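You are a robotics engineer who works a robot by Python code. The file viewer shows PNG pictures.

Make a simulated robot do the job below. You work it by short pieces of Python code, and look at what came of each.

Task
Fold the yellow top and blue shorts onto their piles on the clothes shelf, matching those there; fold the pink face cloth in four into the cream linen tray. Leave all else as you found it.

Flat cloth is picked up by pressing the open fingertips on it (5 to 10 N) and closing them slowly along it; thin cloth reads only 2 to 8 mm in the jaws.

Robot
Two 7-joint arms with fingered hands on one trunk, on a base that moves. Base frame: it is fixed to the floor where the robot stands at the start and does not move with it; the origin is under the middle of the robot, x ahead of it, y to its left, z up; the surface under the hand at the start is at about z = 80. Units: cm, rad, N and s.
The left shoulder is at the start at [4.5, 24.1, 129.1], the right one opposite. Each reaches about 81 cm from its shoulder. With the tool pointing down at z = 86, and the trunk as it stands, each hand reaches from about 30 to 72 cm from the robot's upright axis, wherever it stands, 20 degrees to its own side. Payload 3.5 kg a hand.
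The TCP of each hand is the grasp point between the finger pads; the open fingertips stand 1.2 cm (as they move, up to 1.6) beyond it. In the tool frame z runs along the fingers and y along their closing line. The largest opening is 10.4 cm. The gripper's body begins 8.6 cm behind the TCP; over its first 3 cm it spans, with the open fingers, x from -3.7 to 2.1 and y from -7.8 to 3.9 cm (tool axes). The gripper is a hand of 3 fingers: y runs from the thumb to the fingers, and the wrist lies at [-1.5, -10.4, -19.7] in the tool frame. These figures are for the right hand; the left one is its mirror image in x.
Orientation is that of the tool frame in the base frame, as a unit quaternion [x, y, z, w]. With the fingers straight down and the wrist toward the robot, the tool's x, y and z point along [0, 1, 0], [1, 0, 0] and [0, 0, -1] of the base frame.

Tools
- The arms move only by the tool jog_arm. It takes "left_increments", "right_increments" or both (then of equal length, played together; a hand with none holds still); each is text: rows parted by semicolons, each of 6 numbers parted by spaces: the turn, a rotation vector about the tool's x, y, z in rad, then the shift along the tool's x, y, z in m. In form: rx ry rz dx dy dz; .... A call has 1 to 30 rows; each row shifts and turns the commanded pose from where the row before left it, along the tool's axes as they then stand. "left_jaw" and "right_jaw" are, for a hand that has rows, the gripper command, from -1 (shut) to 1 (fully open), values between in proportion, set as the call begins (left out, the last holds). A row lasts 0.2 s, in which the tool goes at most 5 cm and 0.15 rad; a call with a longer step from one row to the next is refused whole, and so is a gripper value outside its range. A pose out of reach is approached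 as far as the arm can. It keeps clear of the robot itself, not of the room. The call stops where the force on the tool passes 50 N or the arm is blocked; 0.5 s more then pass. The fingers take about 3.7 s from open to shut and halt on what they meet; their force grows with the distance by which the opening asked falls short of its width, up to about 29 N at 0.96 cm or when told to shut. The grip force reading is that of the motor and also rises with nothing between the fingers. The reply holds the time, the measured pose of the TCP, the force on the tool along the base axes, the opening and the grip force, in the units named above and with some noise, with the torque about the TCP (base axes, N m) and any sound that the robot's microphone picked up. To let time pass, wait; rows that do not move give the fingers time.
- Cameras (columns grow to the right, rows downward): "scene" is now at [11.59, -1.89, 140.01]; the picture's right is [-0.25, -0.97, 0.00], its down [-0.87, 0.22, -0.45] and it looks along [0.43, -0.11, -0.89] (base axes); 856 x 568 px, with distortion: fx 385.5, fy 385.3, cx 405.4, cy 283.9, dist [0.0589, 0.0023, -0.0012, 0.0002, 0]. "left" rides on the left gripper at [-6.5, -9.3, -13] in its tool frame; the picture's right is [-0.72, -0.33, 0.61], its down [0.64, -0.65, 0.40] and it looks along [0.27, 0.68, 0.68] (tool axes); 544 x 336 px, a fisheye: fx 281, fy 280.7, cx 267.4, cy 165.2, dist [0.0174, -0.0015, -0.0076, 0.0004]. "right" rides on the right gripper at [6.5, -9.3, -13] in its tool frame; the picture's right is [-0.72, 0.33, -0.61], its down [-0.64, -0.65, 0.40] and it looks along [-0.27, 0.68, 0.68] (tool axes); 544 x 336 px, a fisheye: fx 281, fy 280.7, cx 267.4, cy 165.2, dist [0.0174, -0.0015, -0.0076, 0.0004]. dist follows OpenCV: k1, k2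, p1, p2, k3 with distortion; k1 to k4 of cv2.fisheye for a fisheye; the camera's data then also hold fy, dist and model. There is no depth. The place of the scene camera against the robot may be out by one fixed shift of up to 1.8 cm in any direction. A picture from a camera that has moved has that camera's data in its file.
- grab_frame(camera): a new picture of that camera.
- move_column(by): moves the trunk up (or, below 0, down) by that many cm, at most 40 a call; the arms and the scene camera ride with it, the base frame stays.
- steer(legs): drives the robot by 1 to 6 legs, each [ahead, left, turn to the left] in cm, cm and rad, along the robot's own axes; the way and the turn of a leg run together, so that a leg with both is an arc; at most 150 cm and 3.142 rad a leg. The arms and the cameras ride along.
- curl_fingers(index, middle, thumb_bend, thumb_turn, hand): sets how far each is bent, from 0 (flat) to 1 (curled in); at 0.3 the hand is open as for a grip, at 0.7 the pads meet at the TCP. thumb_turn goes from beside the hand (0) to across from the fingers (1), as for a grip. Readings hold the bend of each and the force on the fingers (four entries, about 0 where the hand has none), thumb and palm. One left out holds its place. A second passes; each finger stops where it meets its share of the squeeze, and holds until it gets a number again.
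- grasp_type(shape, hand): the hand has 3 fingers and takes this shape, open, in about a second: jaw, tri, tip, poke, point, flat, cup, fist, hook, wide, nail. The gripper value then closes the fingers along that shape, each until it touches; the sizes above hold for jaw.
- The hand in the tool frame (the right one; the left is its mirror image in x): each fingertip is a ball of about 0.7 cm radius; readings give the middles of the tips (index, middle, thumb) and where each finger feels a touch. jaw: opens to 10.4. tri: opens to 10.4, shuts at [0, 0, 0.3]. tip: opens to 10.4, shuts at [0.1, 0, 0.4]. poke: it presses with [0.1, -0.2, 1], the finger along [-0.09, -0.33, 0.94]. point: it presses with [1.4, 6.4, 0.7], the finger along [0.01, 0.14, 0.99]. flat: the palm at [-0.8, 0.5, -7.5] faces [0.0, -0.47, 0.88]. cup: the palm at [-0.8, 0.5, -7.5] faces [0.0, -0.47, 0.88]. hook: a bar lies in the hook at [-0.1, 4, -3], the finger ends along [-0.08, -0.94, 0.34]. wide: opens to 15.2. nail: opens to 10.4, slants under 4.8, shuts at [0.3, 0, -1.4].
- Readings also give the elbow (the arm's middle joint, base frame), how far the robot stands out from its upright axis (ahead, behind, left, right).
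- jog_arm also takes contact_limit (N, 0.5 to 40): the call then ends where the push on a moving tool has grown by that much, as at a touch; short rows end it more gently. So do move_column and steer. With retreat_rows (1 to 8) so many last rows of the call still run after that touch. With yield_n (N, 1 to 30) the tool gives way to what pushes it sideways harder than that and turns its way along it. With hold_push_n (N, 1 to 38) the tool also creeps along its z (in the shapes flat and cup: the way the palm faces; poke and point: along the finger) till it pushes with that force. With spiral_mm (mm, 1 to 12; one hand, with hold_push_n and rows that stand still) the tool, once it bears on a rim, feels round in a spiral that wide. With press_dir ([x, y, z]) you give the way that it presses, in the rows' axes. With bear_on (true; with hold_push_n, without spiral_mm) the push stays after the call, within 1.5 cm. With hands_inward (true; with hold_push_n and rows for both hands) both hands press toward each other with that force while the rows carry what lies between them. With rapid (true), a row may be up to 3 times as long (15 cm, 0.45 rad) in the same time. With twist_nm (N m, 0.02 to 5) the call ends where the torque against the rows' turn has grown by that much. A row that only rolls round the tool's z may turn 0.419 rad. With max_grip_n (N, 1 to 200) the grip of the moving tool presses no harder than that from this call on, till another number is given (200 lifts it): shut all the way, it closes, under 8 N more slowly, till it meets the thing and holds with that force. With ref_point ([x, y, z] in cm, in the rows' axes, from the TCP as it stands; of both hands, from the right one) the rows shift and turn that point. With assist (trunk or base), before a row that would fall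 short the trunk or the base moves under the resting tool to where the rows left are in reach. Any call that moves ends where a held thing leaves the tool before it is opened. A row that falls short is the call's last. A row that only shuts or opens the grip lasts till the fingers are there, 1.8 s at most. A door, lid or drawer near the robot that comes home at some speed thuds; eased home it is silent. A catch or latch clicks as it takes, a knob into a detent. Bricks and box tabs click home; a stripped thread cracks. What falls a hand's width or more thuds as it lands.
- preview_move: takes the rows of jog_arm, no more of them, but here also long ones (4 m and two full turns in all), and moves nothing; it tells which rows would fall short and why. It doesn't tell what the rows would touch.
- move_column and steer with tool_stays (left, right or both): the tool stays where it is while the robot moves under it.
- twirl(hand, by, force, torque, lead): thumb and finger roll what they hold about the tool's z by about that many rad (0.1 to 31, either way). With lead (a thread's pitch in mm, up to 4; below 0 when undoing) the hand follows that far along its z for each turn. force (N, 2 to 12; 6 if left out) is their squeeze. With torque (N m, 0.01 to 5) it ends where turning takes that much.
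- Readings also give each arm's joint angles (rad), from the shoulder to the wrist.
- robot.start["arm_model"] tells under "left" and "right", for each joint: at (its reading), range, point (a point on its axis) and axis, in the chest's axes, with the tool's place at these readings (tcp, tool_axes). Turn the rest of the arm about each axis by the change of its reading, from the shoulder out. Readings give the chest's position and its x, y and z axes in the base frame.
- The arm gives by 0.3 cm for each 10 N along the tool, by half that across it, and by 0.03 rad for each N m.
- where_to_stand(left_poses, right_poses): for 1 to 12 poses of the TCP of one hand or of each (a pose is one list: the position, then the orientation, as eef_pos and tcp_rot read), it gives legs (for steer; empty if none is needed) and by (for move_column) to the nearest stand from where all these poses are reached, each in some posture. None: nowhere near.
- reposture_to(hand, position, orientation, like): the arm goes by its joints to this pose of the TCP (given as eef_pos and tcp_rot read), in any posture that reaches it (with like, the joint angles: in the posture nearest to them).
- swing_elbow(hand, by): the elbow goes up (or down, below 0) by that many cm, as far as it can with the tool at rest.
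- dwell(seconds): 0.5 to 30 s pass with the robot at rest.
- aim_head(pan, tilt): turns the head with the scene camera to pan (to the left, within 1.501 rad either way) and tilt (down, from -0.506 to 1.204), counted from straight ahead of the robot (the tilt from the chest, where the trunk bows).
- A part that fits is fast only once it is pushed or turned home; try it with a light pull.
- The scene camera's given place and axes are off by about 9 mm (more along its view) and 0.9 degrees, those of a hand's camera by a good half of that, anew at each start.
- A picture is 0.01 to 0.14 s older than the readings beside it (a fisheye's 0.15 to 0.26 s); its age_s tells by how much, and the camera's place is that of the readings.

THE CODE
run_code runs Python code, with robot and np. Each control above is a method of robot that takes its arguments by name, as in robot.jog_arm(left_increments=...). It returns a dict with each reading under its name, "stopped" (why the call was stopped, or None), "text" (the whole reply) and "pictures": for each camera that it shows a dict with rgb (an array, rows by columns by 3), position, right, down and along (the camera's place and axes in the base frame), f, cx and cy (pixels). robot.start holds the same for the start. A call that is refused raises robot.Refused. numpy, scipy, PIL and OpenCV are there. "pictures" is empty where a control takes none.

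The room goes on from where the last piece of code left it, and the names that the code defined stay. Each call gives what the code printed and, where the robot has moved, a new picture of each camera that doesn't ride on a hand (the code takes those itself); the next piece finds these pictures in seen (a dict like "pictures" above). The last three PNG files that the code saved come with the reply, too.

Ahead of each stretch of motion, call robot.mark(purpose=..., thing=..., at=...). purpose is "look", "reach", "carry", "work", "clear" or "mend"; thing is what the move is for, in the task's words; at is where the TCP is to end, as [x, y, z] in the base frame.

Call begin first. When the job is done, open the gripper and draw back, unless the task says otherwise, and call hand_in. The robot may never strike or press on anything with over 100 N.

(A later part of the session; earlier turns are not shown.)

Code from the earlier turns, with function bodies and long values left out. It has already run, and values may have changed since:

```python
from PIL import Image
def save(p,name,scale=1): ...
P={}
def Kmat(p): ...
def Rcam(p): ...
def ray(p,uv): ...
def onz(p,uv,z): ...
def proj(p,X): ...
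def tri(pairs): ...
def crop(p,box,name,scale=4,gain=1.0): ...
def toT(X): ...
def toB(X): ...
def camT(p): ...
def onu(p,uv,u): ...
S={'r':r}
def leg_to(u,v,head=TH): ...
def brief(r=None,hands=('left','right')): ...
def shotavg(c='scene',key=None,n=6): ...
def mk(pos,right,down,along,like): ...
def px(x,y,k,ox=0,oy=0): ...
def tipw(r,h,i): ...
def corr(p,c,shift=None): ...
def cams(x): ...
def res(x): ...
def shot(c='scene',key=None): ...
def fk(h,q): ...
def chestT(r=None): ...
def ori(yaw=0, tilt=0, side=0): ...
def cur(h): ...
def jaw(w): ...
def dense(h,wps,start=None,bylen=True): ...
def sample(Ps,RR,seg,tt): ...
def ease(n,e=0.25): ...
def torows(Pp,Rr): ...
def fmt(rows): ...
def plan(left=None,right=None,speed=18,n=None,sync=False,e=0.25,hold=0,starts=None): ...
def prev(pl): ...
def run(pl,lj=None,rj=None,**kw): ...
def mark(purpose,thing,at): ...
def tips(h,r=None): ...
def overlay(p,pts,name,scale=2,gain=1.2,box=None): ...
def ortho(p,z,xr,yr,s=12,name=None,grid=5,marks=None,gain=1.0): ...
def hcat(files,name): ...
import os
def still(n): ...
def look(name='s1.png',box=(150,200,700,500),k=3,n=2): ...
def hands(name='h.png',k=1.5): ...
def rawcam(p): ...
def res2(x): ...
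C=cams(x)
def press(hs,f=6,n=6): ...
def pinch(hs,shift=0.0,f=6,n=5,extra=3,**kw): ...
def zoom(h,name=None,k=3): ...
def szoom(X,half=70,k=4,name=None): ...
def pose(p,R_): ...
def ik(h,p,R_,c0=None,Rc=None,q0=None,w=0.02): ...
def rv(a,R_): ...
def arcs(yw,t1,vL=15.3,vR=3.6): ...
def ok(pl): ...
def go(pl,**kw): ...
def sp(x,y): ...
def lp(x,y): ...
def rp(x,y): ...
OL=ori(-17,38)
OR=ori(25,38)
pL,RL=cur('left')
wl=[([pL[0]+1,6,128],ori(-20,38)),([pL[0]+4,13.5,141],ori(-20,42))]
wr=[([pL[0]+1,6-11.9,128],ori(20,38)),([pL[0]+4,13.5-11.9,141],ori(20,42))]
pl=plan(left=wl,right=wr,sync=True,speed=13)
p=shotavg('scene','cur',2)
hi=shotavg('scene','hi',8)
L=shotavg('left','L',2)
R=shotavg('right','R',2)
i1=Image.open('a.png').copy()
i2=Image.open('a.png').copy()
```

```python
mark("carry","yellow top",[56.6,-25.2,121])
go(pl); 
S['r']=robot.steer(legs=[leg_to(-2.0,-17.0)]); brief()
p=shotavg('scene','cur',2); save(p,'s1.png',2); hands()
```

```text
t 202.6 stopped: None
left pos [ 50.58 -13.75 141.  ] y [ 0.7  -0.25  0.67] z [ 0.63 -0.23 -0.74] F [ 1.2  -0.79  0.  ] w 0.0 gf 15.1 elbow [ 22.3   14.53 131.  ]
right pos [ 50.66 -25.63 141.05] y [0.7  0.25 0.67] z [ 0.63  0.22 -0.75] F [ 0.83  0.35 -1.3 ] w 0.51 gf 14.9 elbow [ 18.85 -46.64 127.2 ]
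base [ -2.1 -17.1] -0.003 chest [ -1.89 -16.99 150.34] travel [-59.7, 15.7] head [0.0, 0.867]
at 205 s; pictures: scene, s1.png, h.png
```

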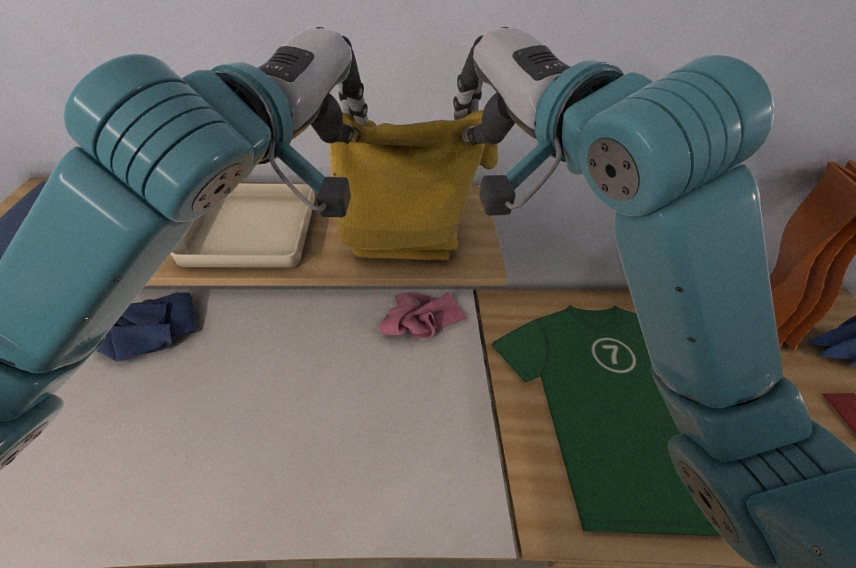

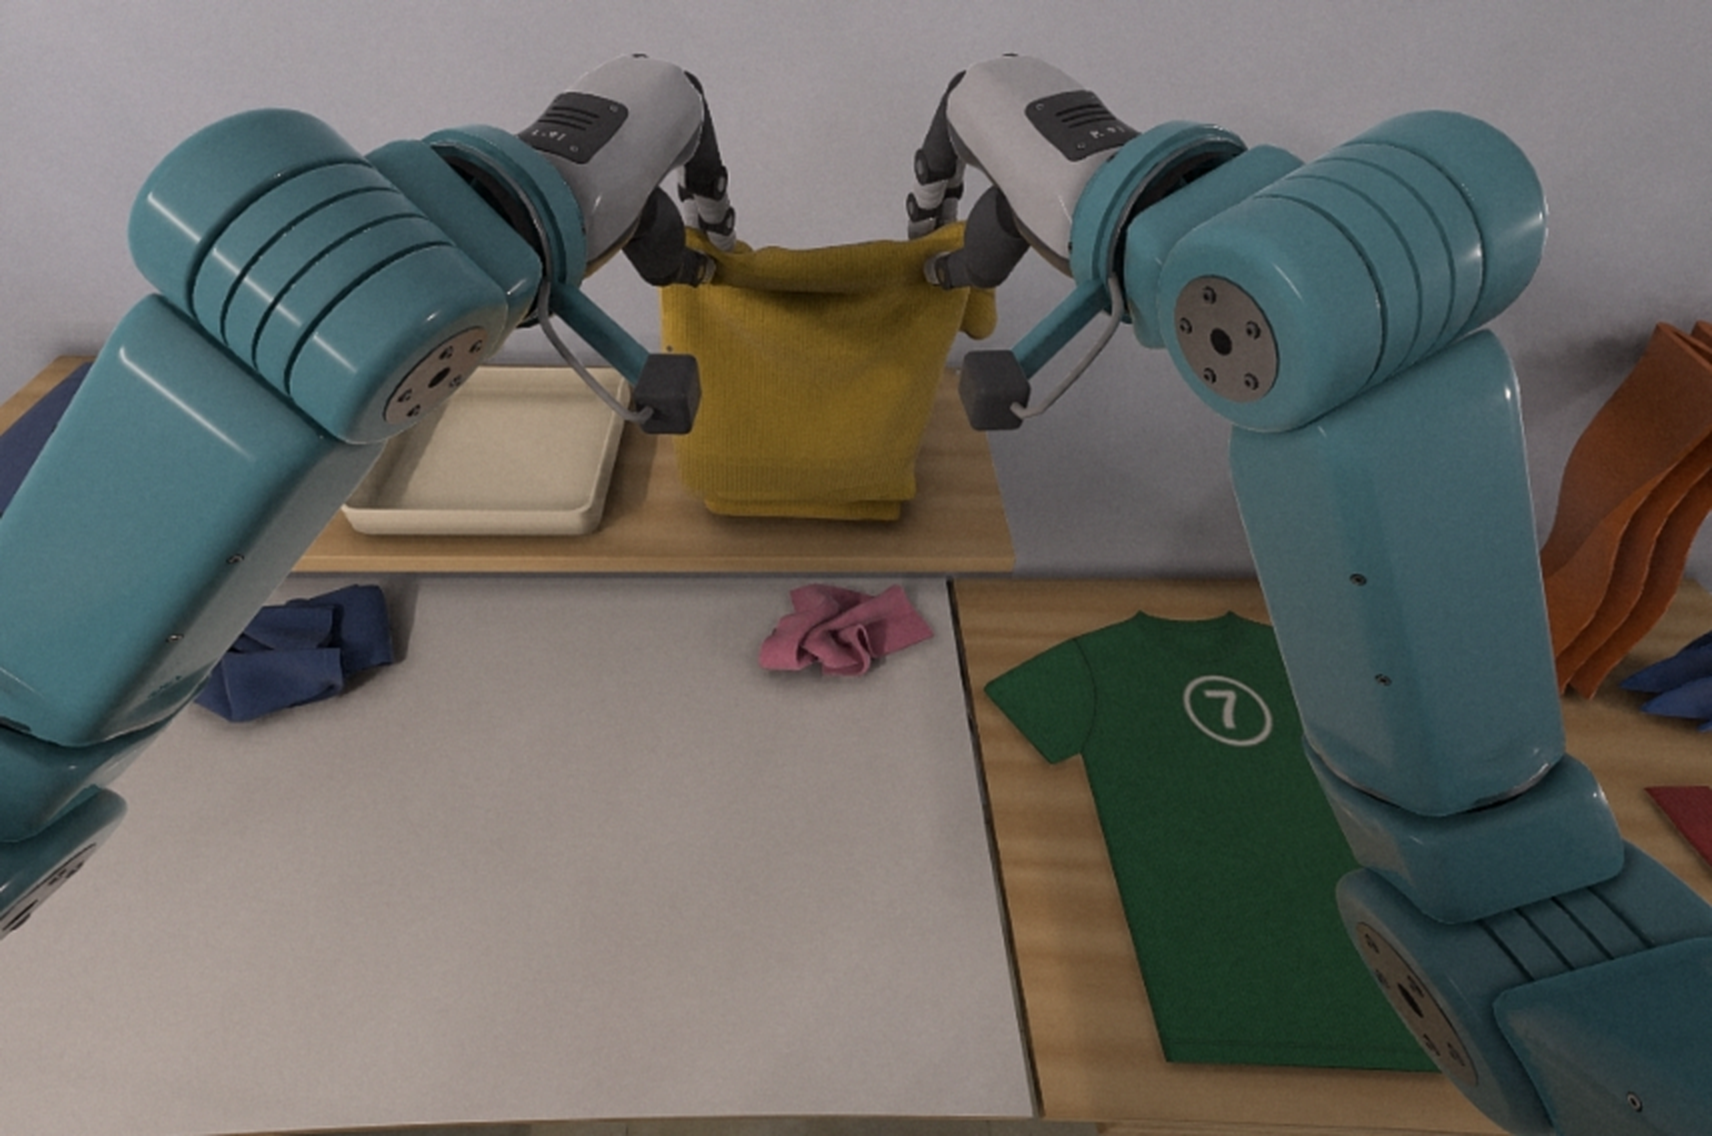

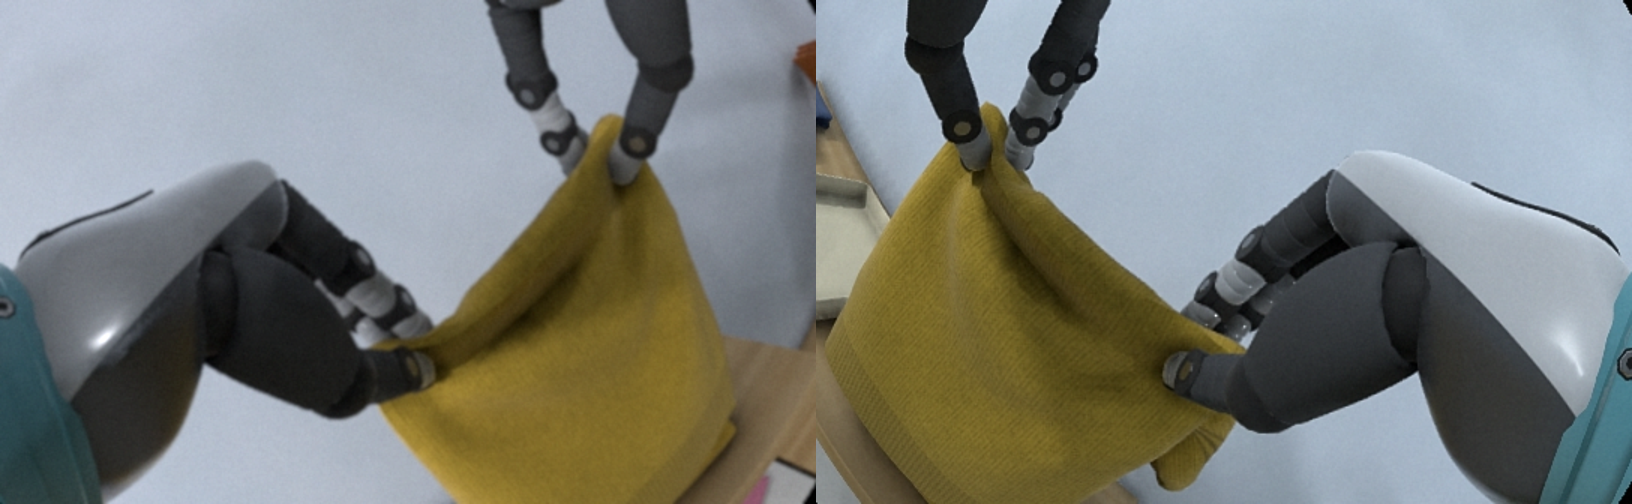

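```python
L=P['L'];R=P['R'];Sx=P['cur']
print('shoulder',tri([(Sx,px(985,325,2)),(R,px(1178-816,472,1.5))]))
print('hem L',tri([(Sx,px(683,487,2)),(R,px(824-816,368,1.5))]))
print('hem R',tri([(Sx,px(915,470,2)),(L,px(735,400,1.5))]))
vc=-19.3
def both(pts,vc,half,yaw):
    return [([u,vc+half,z],ori(-yaw,t)) for u,z,t in pts],[([u,vc-half,z],ori(yaw,t)) for u,z,t in pts]
wl,wr=both([(62,141,43),(73.5,139.3,45),(73.3,136.4,45),(70.5,134.3,46),(65.3,131.1,48),(60,126.4,51),(56.6,121.2,54)],vc,5.95,20)
print(ok(plan(left=wl,right=wr,sync=True,speed=12)))
```

```text
shoulder (array([ 54.41, -30.23, 133.69]), [0.14, 0.14])
hem L (array([ 51.13, -10.33, 121.83]), [0.77, 0.77])
hem R (array([ 53.35, -26.65, 121.48]), [0.79, 0.79])
True
at 205 s; pictures: scene
```

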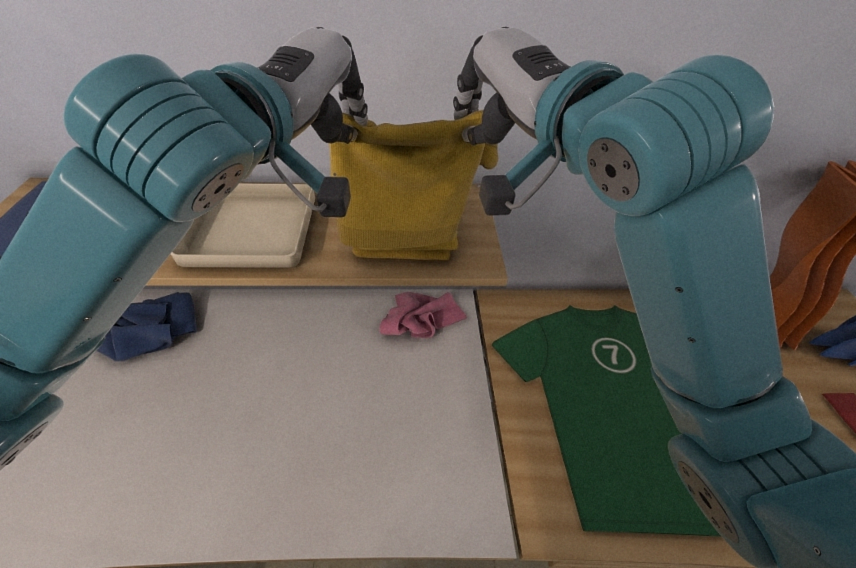

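```python
wl,wr=both([(62,141.8,42),(72.6,141.3,42)],vc,5.95,20)
go(plan(left=wl,right=wr,sync=True,speed=11,e=0.35,hold=3))
wl,wr=both([(72.2,138.3,42),(69.5,135.6,42),(65.5,132.6,41)],vc,5.95,20)
go(plan(left=wl,right=wr,sync=True,speed=8)); brief()
look(box=(250,60,570,320),k=4); hands()
```

```text
t 211.3 stopped: None
left pos [ 65.54 -13.36 132.62] y [ 0.71 -0.26  0.65] z [ 0.61 -0.22 -0.76] F [ 0.59 -0.62  0.4 ] w 0.0 gf 14.9 elbow [ 24.65  10.53 132.7 ]
right pos [ 65.49 -25.26 132.58] y [0.71 0.26 0.65] z [ 0.61  0.22 -0.76] F [ 1.38 -0.18 -0.3 ] w 0.51 gf 15.0 elbow [ 23.21 -46.43 131.5 ]
base [ -2.09 -17.11] -0.003 chest [ -1.84 -17.12 150.31] travel [-59.7, 15.7] head [0.0, 0.867]
at 213 s; pictures: scene, s1.png, h.png
```

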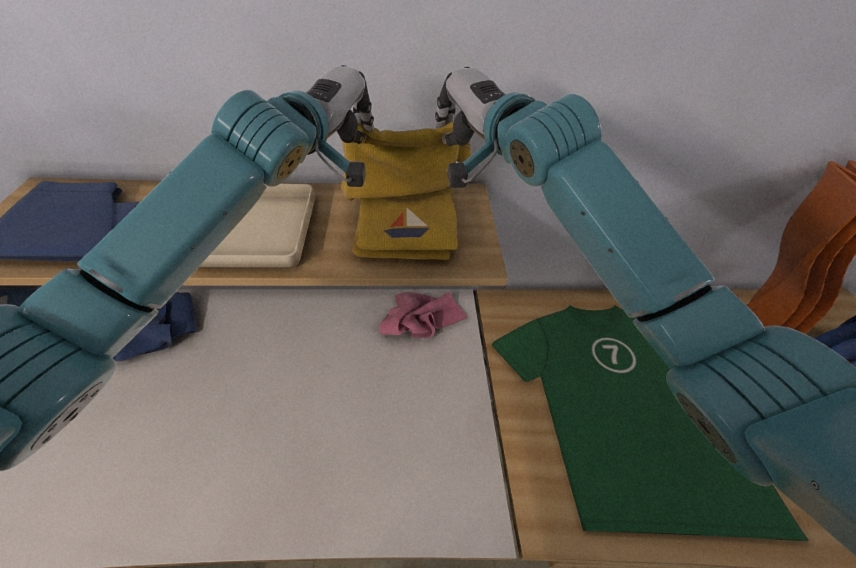

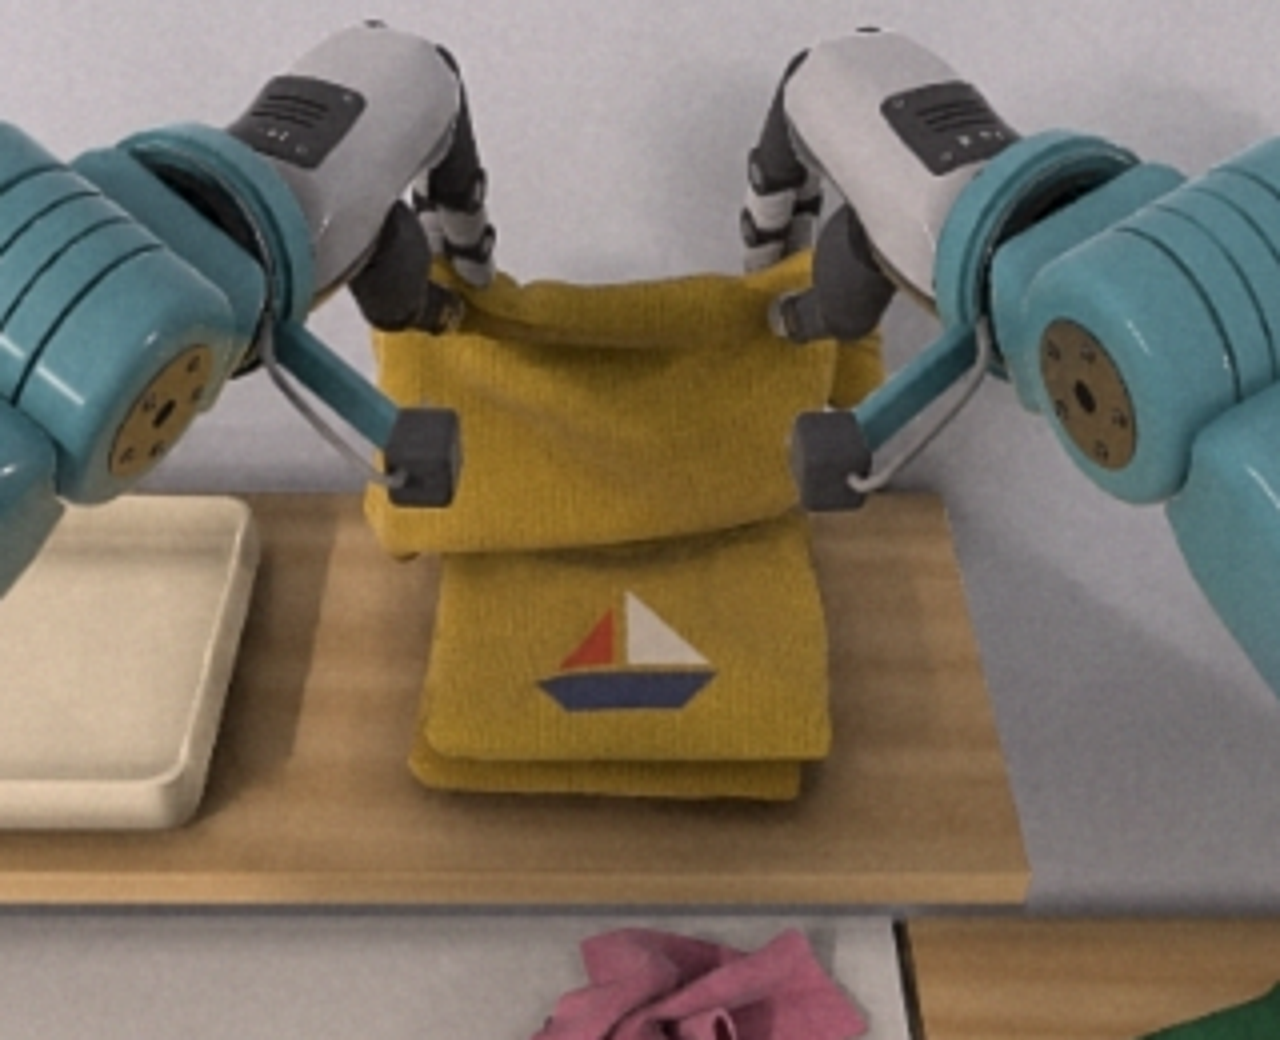

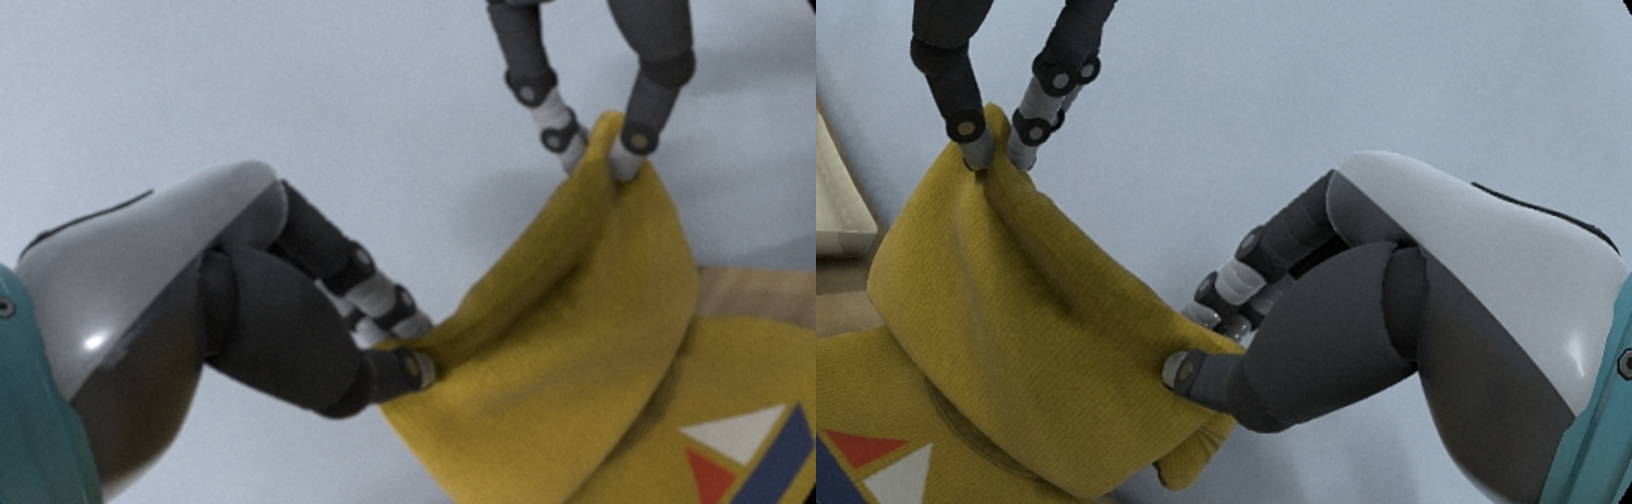

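```python
wl,wr=both([(60,127.2,41),(56.9,121.2,41)],-19.5,5.95,20)
go(plan(left=wl,right=wr,sync=True,speed=8)); brief()
p=look(box=(250,100,570,340),k=4); hands()
ortho(p,121,(50,80),(-35,-3),26,'o1.png',grid=2,gain=1.4)
```

```text
t 215.7 stopped: None
left pos [ 56.8  -13.53 121.33] y [ 0.7  -0.26  0.66] z [ 0.62 -0.23 -0.75] F [ 1.63 -0.51  3.8 ] w 0.0 gf 14.9 elbow [ 15.37  11.16 124.4 ]
right pos [ 56.86 -25.49 121.41] y [0.71 0.26 0.66] z [ 0.62  0.23 -0.75] F [ 0.56 -0.3   3.4 ] w 0.51 gf 14.9 elbow [ 13.83 -47.35 124.  ]
base [ -2.09 -17.11] -0.003 chest [ -1.94 -17.08 150.32] travel [-59.7, 15.7] head [0.0, 0.867]
at 216 s; pictures: scene, s1.png, h.png, o1.png
```

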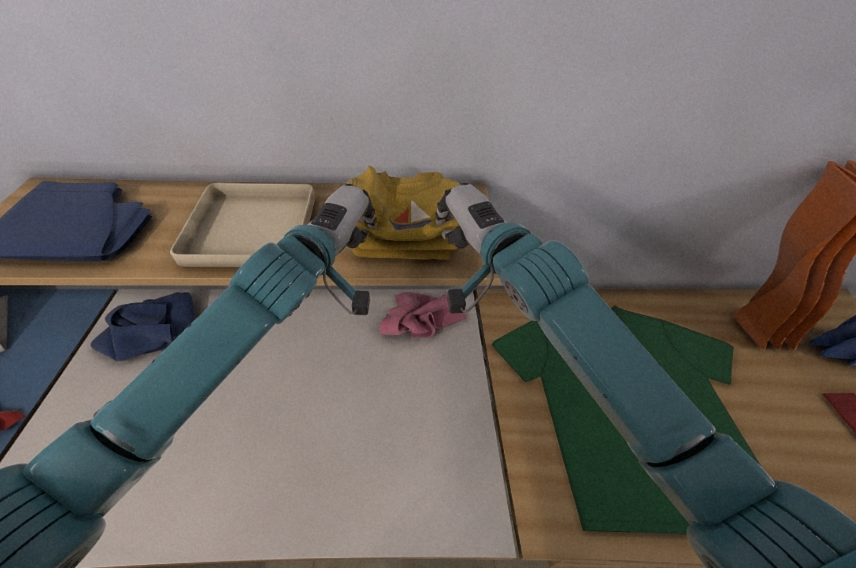

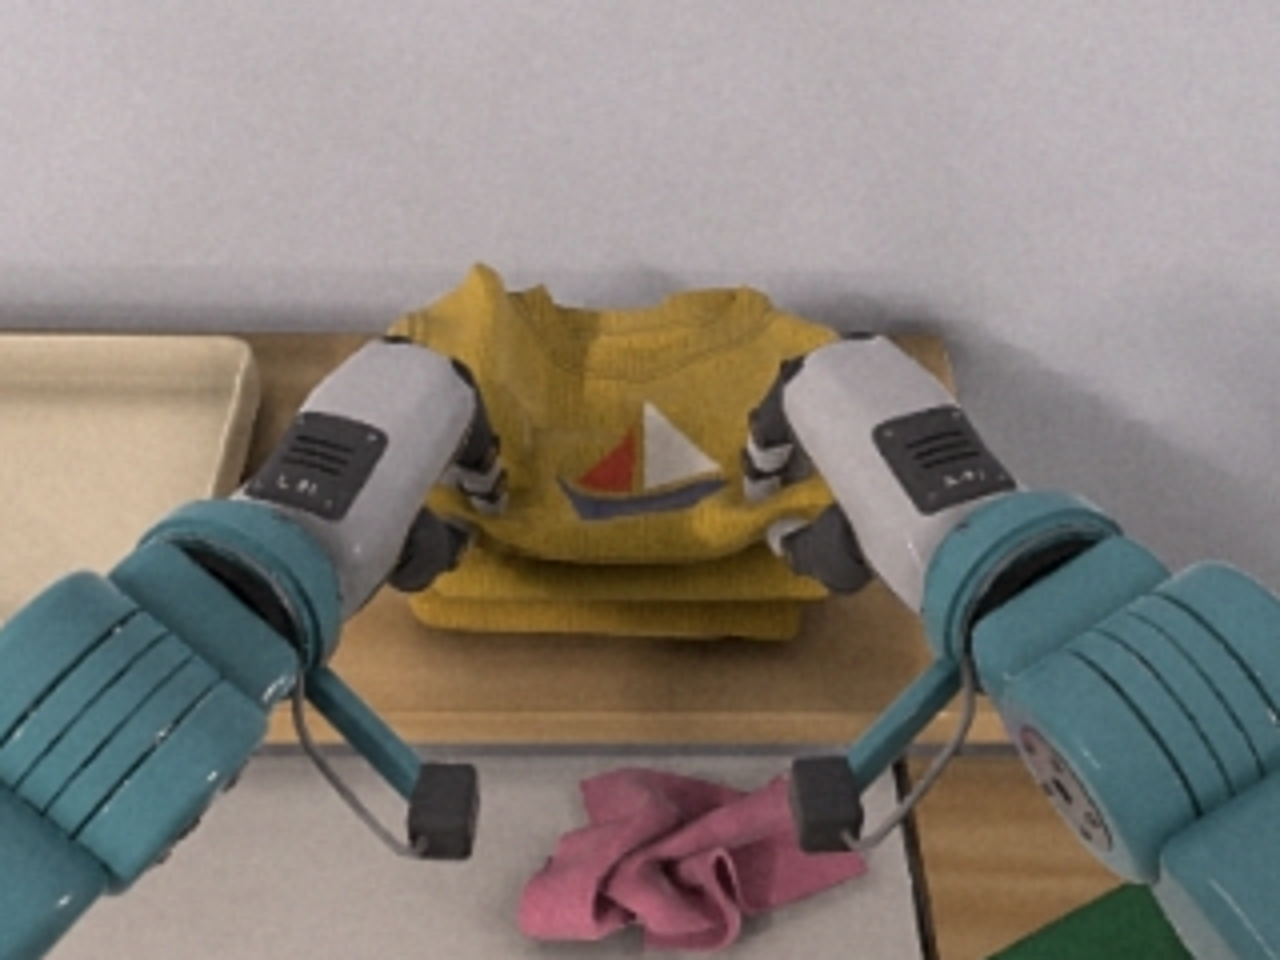

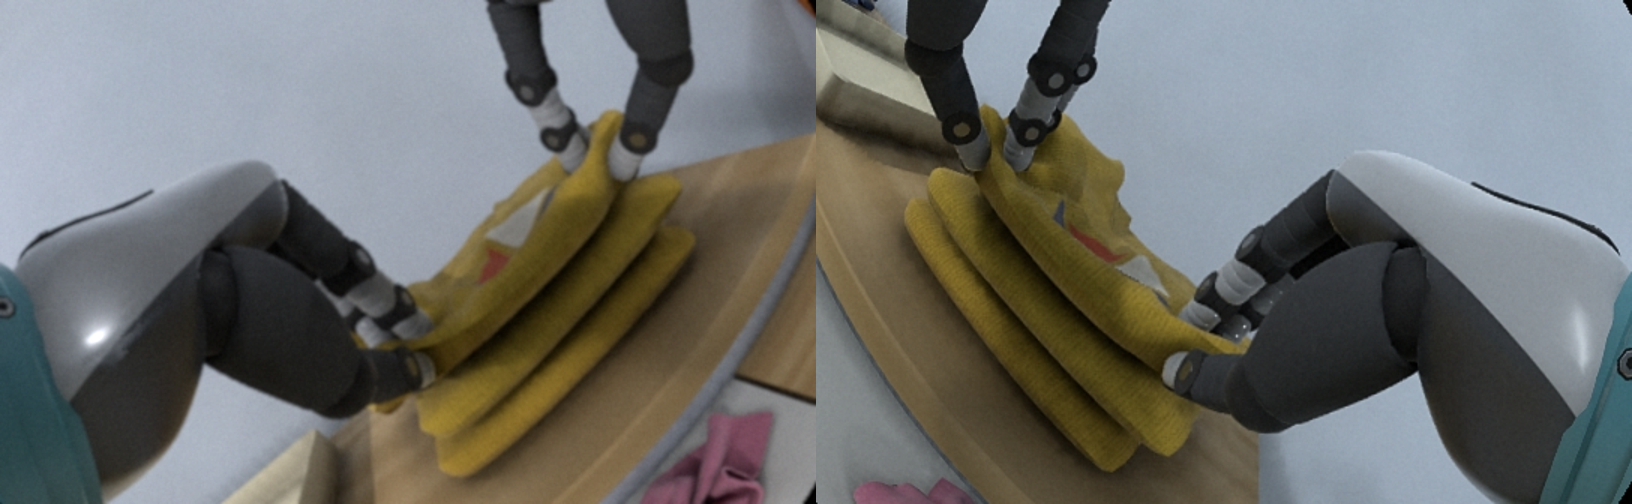

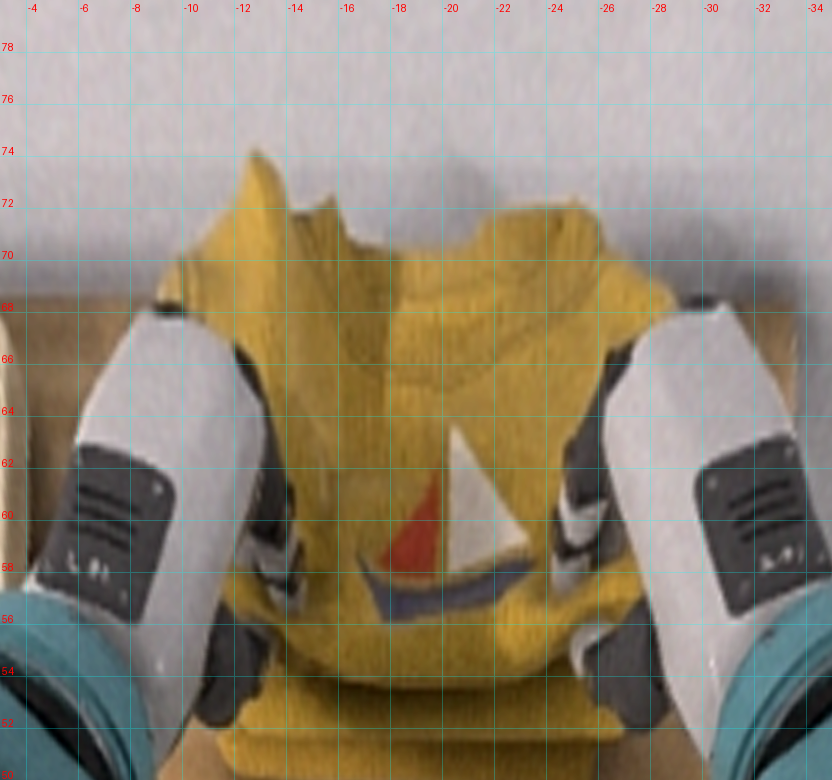

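```python
mark("clear","yellow top",[47,-32,128])
pL,RL=cur('left');pR,RR_=cur('right')
go(plan(left=[pL+[-0.3,0.1,1.5]],right=[pR+[-0.3,-0.1,1.5]],n=6,e=0),lj=jaw(3.8),rj=jaw(3.8))
pL,RL=cur('left');pR,RR_=cur('right')
go(plan(left=[pL+[-2.5,0.8,1.2],([50,-5,128],ori(-35,30))],right=[pR+[-2.5,-0.8,1.2],([50,-33.5,128],ori(35,30))],sync=True,speed=14)); brief()
p=look(box=(300,120,520,290),k=6,n=5); hands(k=1.5)
ortho(p,121.5,(50,80),(-35,-3),26,'o1.png',grid=2,gain=1.4)
```

```text
t 219.2 stopped: None
left pos [ 49.99  -4.97 128.  ] y [ 0.71 -0.5   0.5 ] z [ 0.41 -0.29 -0.87] F [ 1.09 -0.52 -0.6 ] w 3.86 gf 0.1 elbow [ 16.11  26.35 133.4 ]
right pos [ 49.97 -33.5  128.02] y [0.71 0.5  0.5 ] z [ 0.41  0.29 -0.87] F [ 0.41  0.83 -1.  ] w 3.94 gf 0.1 elbow [ 13.69 -62.18 133.3 ]
base [ -2.09 -17.11] -0.003 chest [ -1.85 -17.1  150.34] travel [-59.7, 15.7] head [0.0, 0.867]
at 219 s; pictures: scene, s1.png, h.png, o1.png
```

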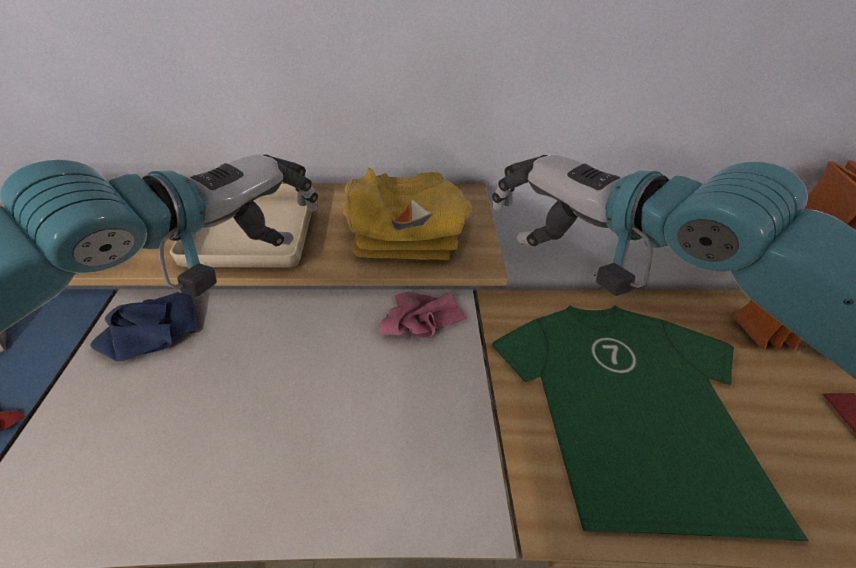

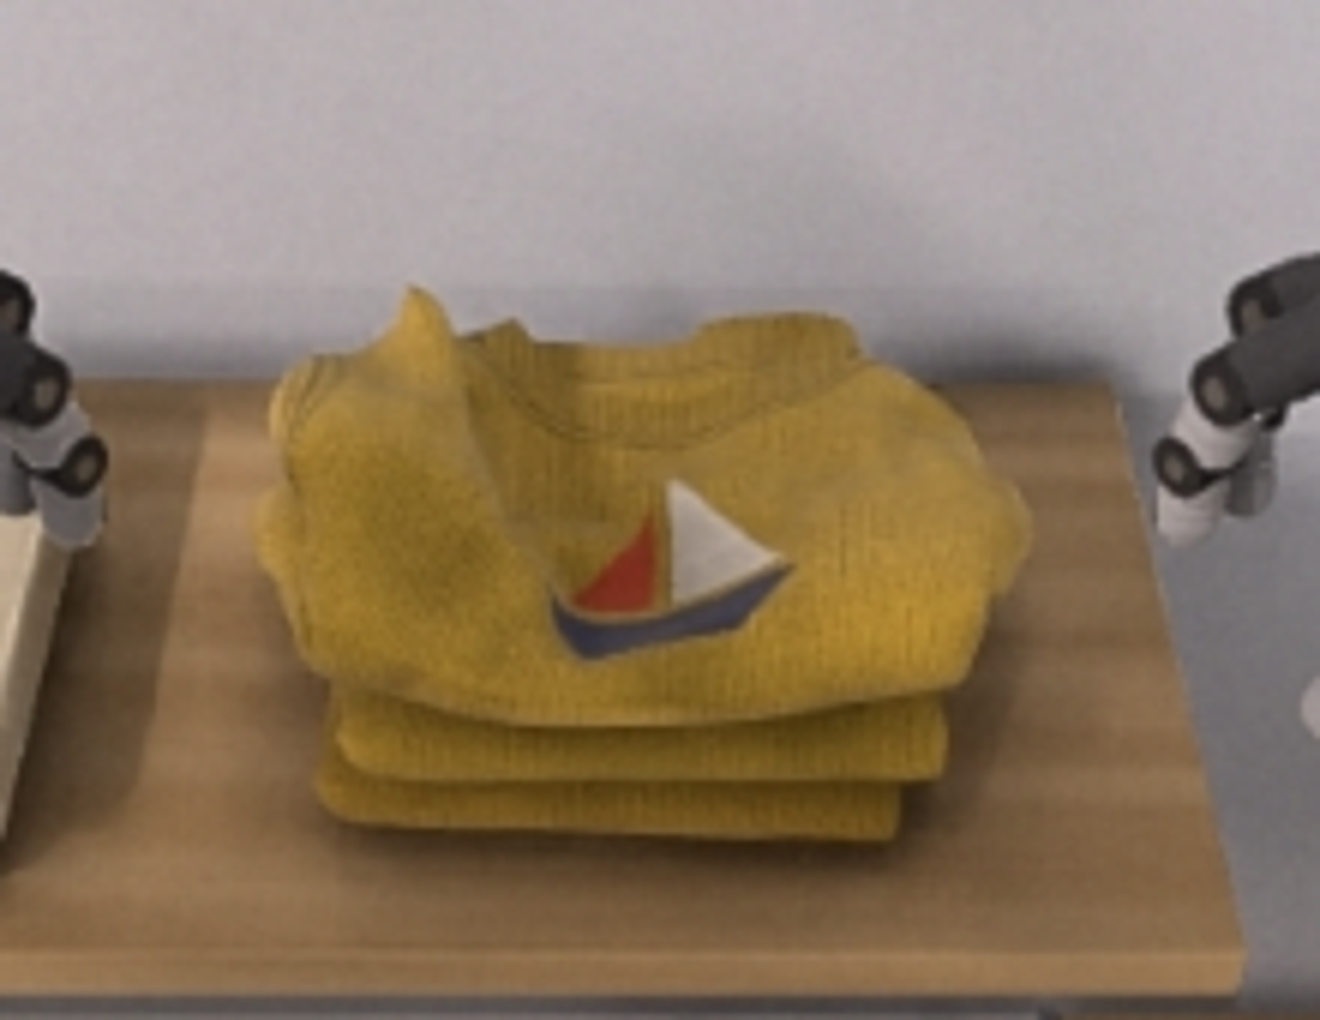

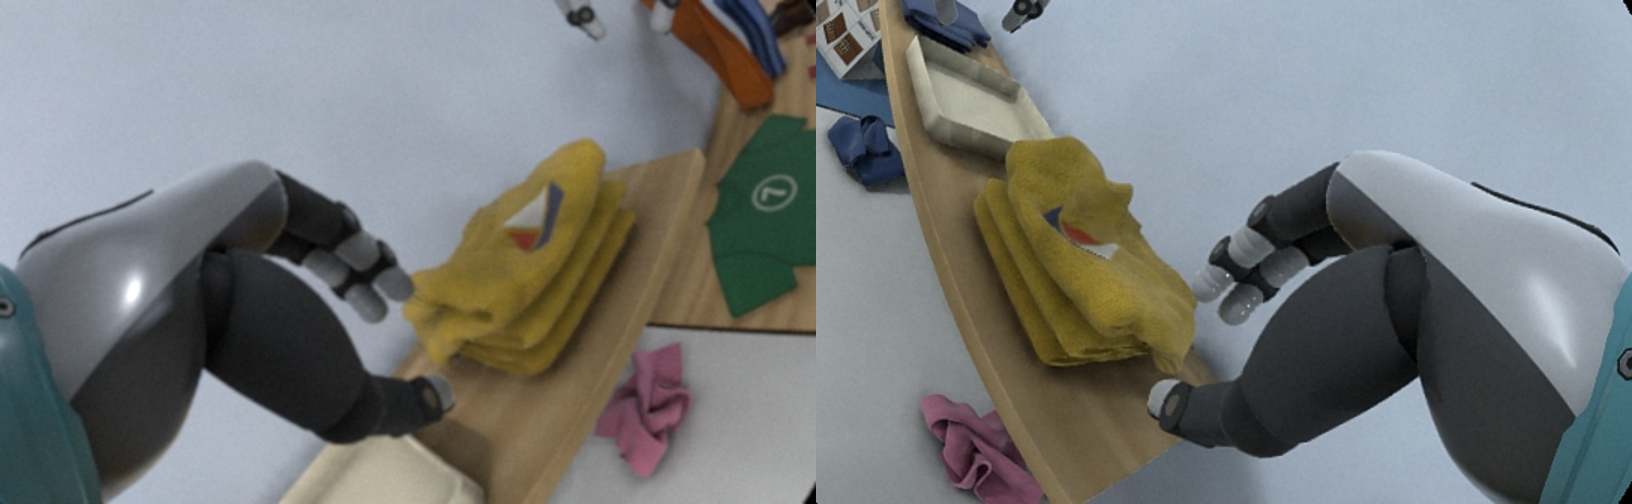

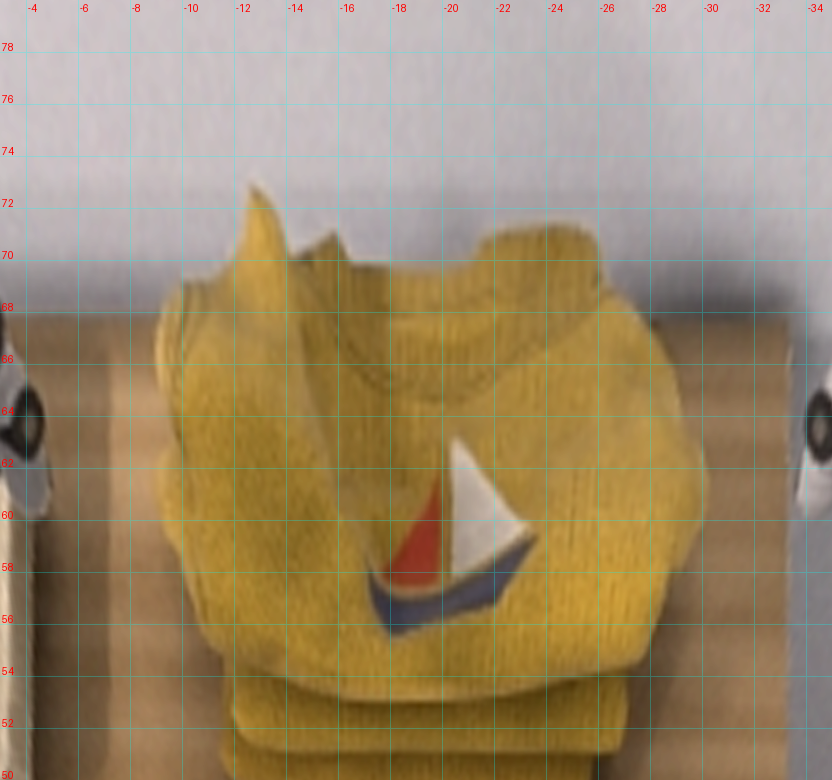

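```python
L=shotavg('left','L',6);R=shotavg('right','R',6);Sx=P['cur']
hcat([overlay(L,[],None,4.6,1.5,(250,80,440,265)),overlay(R,[],None,4.6,1.5,(90,80,280,265))],'h.png')
def sp(x,y): return (Sx,px(x,y,6,300,120))
print('sail',tri([sp(676,480),(L,px(502,226,1.5)),(R,px(1113-816,259,1.5))]))
print('peak',tri([sp(415,288),(R,px(1131-816,186,1.5))]))
print('R bulge',tri([sp(1020,540),(R,px(1172-816,370,1.5))]))
print('L bulge',tri([sp(265,540),(L,px(440,363,1.5))]))
print('hull R',tri([sp(793,566),(L,px(551,183,1.5))]))
```

```text
sail (array([ 64.38, -20.81, 120.2 ]), [0.36, 0.57, 0.85])
peak (array([ 70.88, -12.94, 122.52]), [0.1, 0.1])
R bulge (array([ 66.12, -31.06, 116.89]), [0.13, 0.13])
L bulge (array([ 66.49,  -8.29, 116.8 ]), [0.01, 0.01])
hull R (array([ 58.67, -23.55, 122.05]), [0.02, 0.02])
at 219 s; pictures: h.png
```

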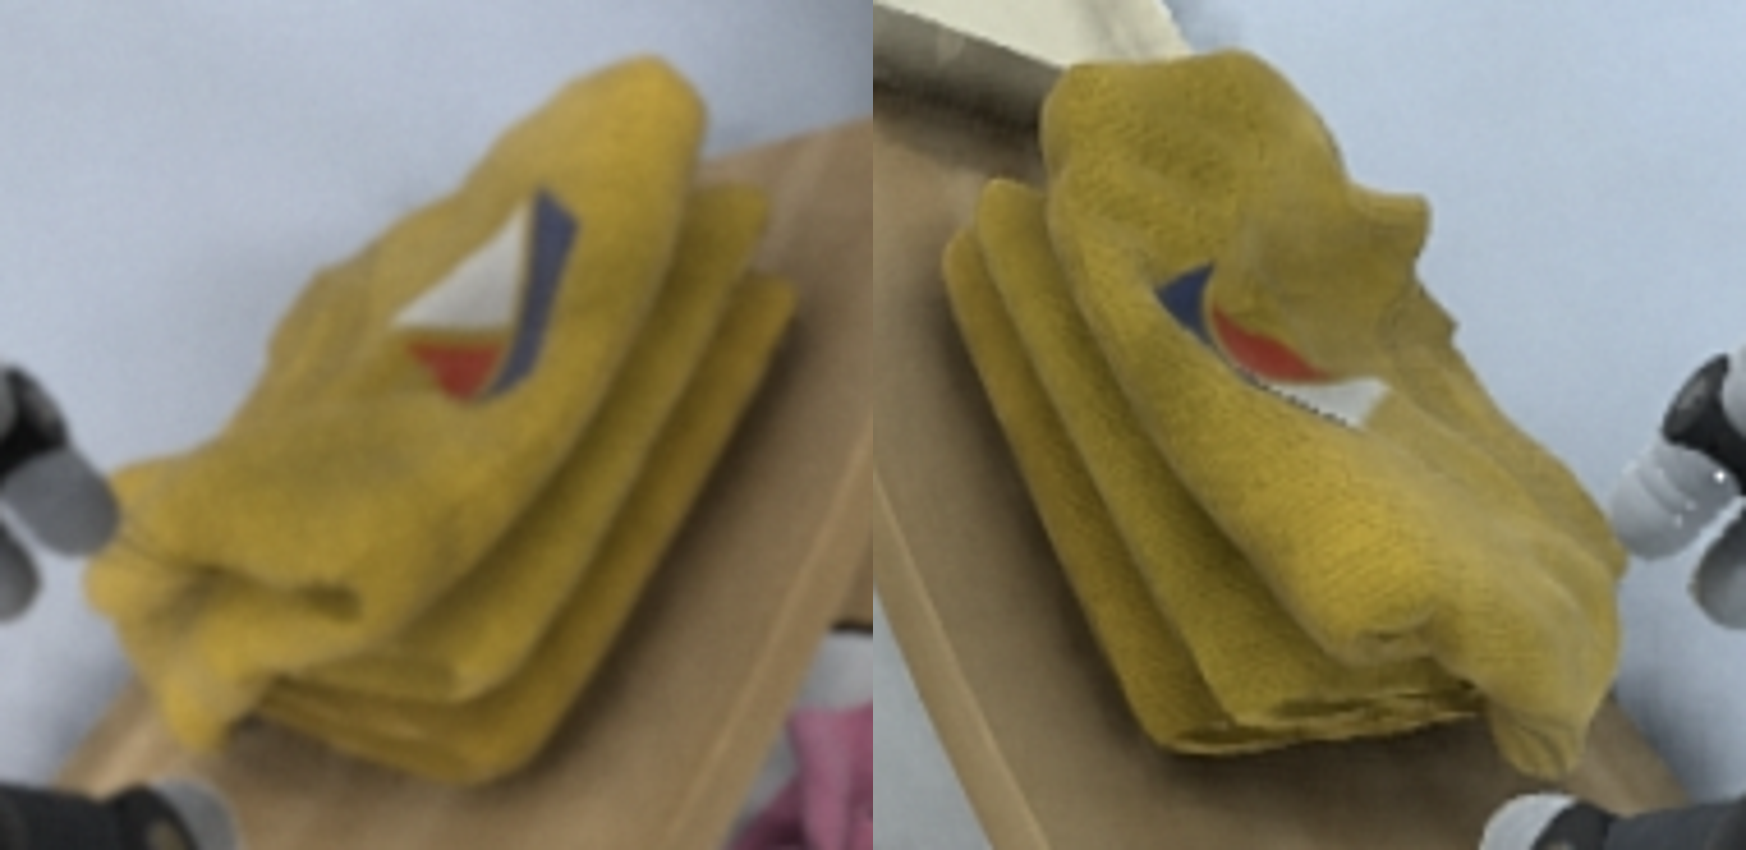

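```python
mark("mend","yellow top",[57.4,-25.4,121.4])
OL=ori(-20,38);OR=ori(20,38)
wl=[([52.5,-11.5,125],ori(-23,36)),([55.3,-12.8,123.0],OL)]
wr=[([52.5,-27.3,125],ori(23,36)),([55.3,-26.0,123.0],OR)]
go(plan(left=wl,right=wr,sync=True,speed=12,hold=1),lj=jaw(6.0),rj=jaw(6.0)); print(tips('left'),tips('right'))
hands('h0.png')
go(plan(left=[[57.2,-13.5,121.4]],right=[[57.2,-25.3,121.4]],n=11,e=0,hold=3),lj=-1,rj=-1,max_grip_n=15); brief(); print(S['r']['left_fingertips'],S['r']['right_fingertips'])
wl,wr=both([(58,125,38),(61,131,38)],-19.4,5.95,20)
go(plan(left=wl,right=wr,sync=True,speed=9)); brief()
look(box=(250,80,570,320),k=4); hands()
```

```text
[[ 58.05 -14.45 125.04]
 [ 58.57 -12.9  124.94]
 [ 52.69 -11.87 120.35]] [[ 58.03 -24.31 125.03]
 [ 58.67 -25.95 125.05]
 [ 52.65 -26.99 120.37]]
t 224.2 stopped: None
left pos [ 57.11 -13.55 121.61] y [ 0.74 -0.27  0.62] z [ 0.58 -0.21 -0.79] F [ 0.61 -0.94  2.7 ] w 0.0 gf 14.7 elbow [ 16.98  11.96 125.6 ]
right pos [ 57.15 -25.24 121.64] y [0.74 0.27 0.62] z [ 0.58  0.21 -0.79] F [-0.96  0.46  4.2 ] w 0.0 gf 14.9 elbow [ 15.39 -48.21 125.2 ]
base [ -2.09 -17.11] -0.003 chest [ -1.96 -17.09 150.34] travel [-59.7, 15.7] head [0.0, 0.867]
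[[-0.37, 0.13, 0.45], [0.99, 0.42, 0.48], [0.17, -1.2, 0.33]] [[0.53, 0.49, 0.49], [-1.23, 0.72, 0.61], [0.0, -1.26, 0.39]]
t 226.7 stopped: None
left pos [ 61.11 -13.43 130.92] y [ 0.74 -0.27  0.62] z [ 0.58 -0.21 -0.79] F [ 1.05 -0.43 -1.1 ] w 0.0 gf 15.1 elbow [ 22.61  12.27 130.6 ]
right pos [ 61.12 -25.44 130.69] y [0.74 0.27 0.62] z [ 0.58  0.21 -0.79] F [ 0.25  0.43 -1.1 ] w 0.0 gf 15.6 elbow [ 20.87 -48.07 129.4 ]
base [ -2.09 -17.11] -0.003 chest [ -1.85 -17.1  150.35] travel [-59.7, 15.7] head [0.0, 0.867]
at 227 s; pictures: scene, h0.png, s1.png, h.png
```

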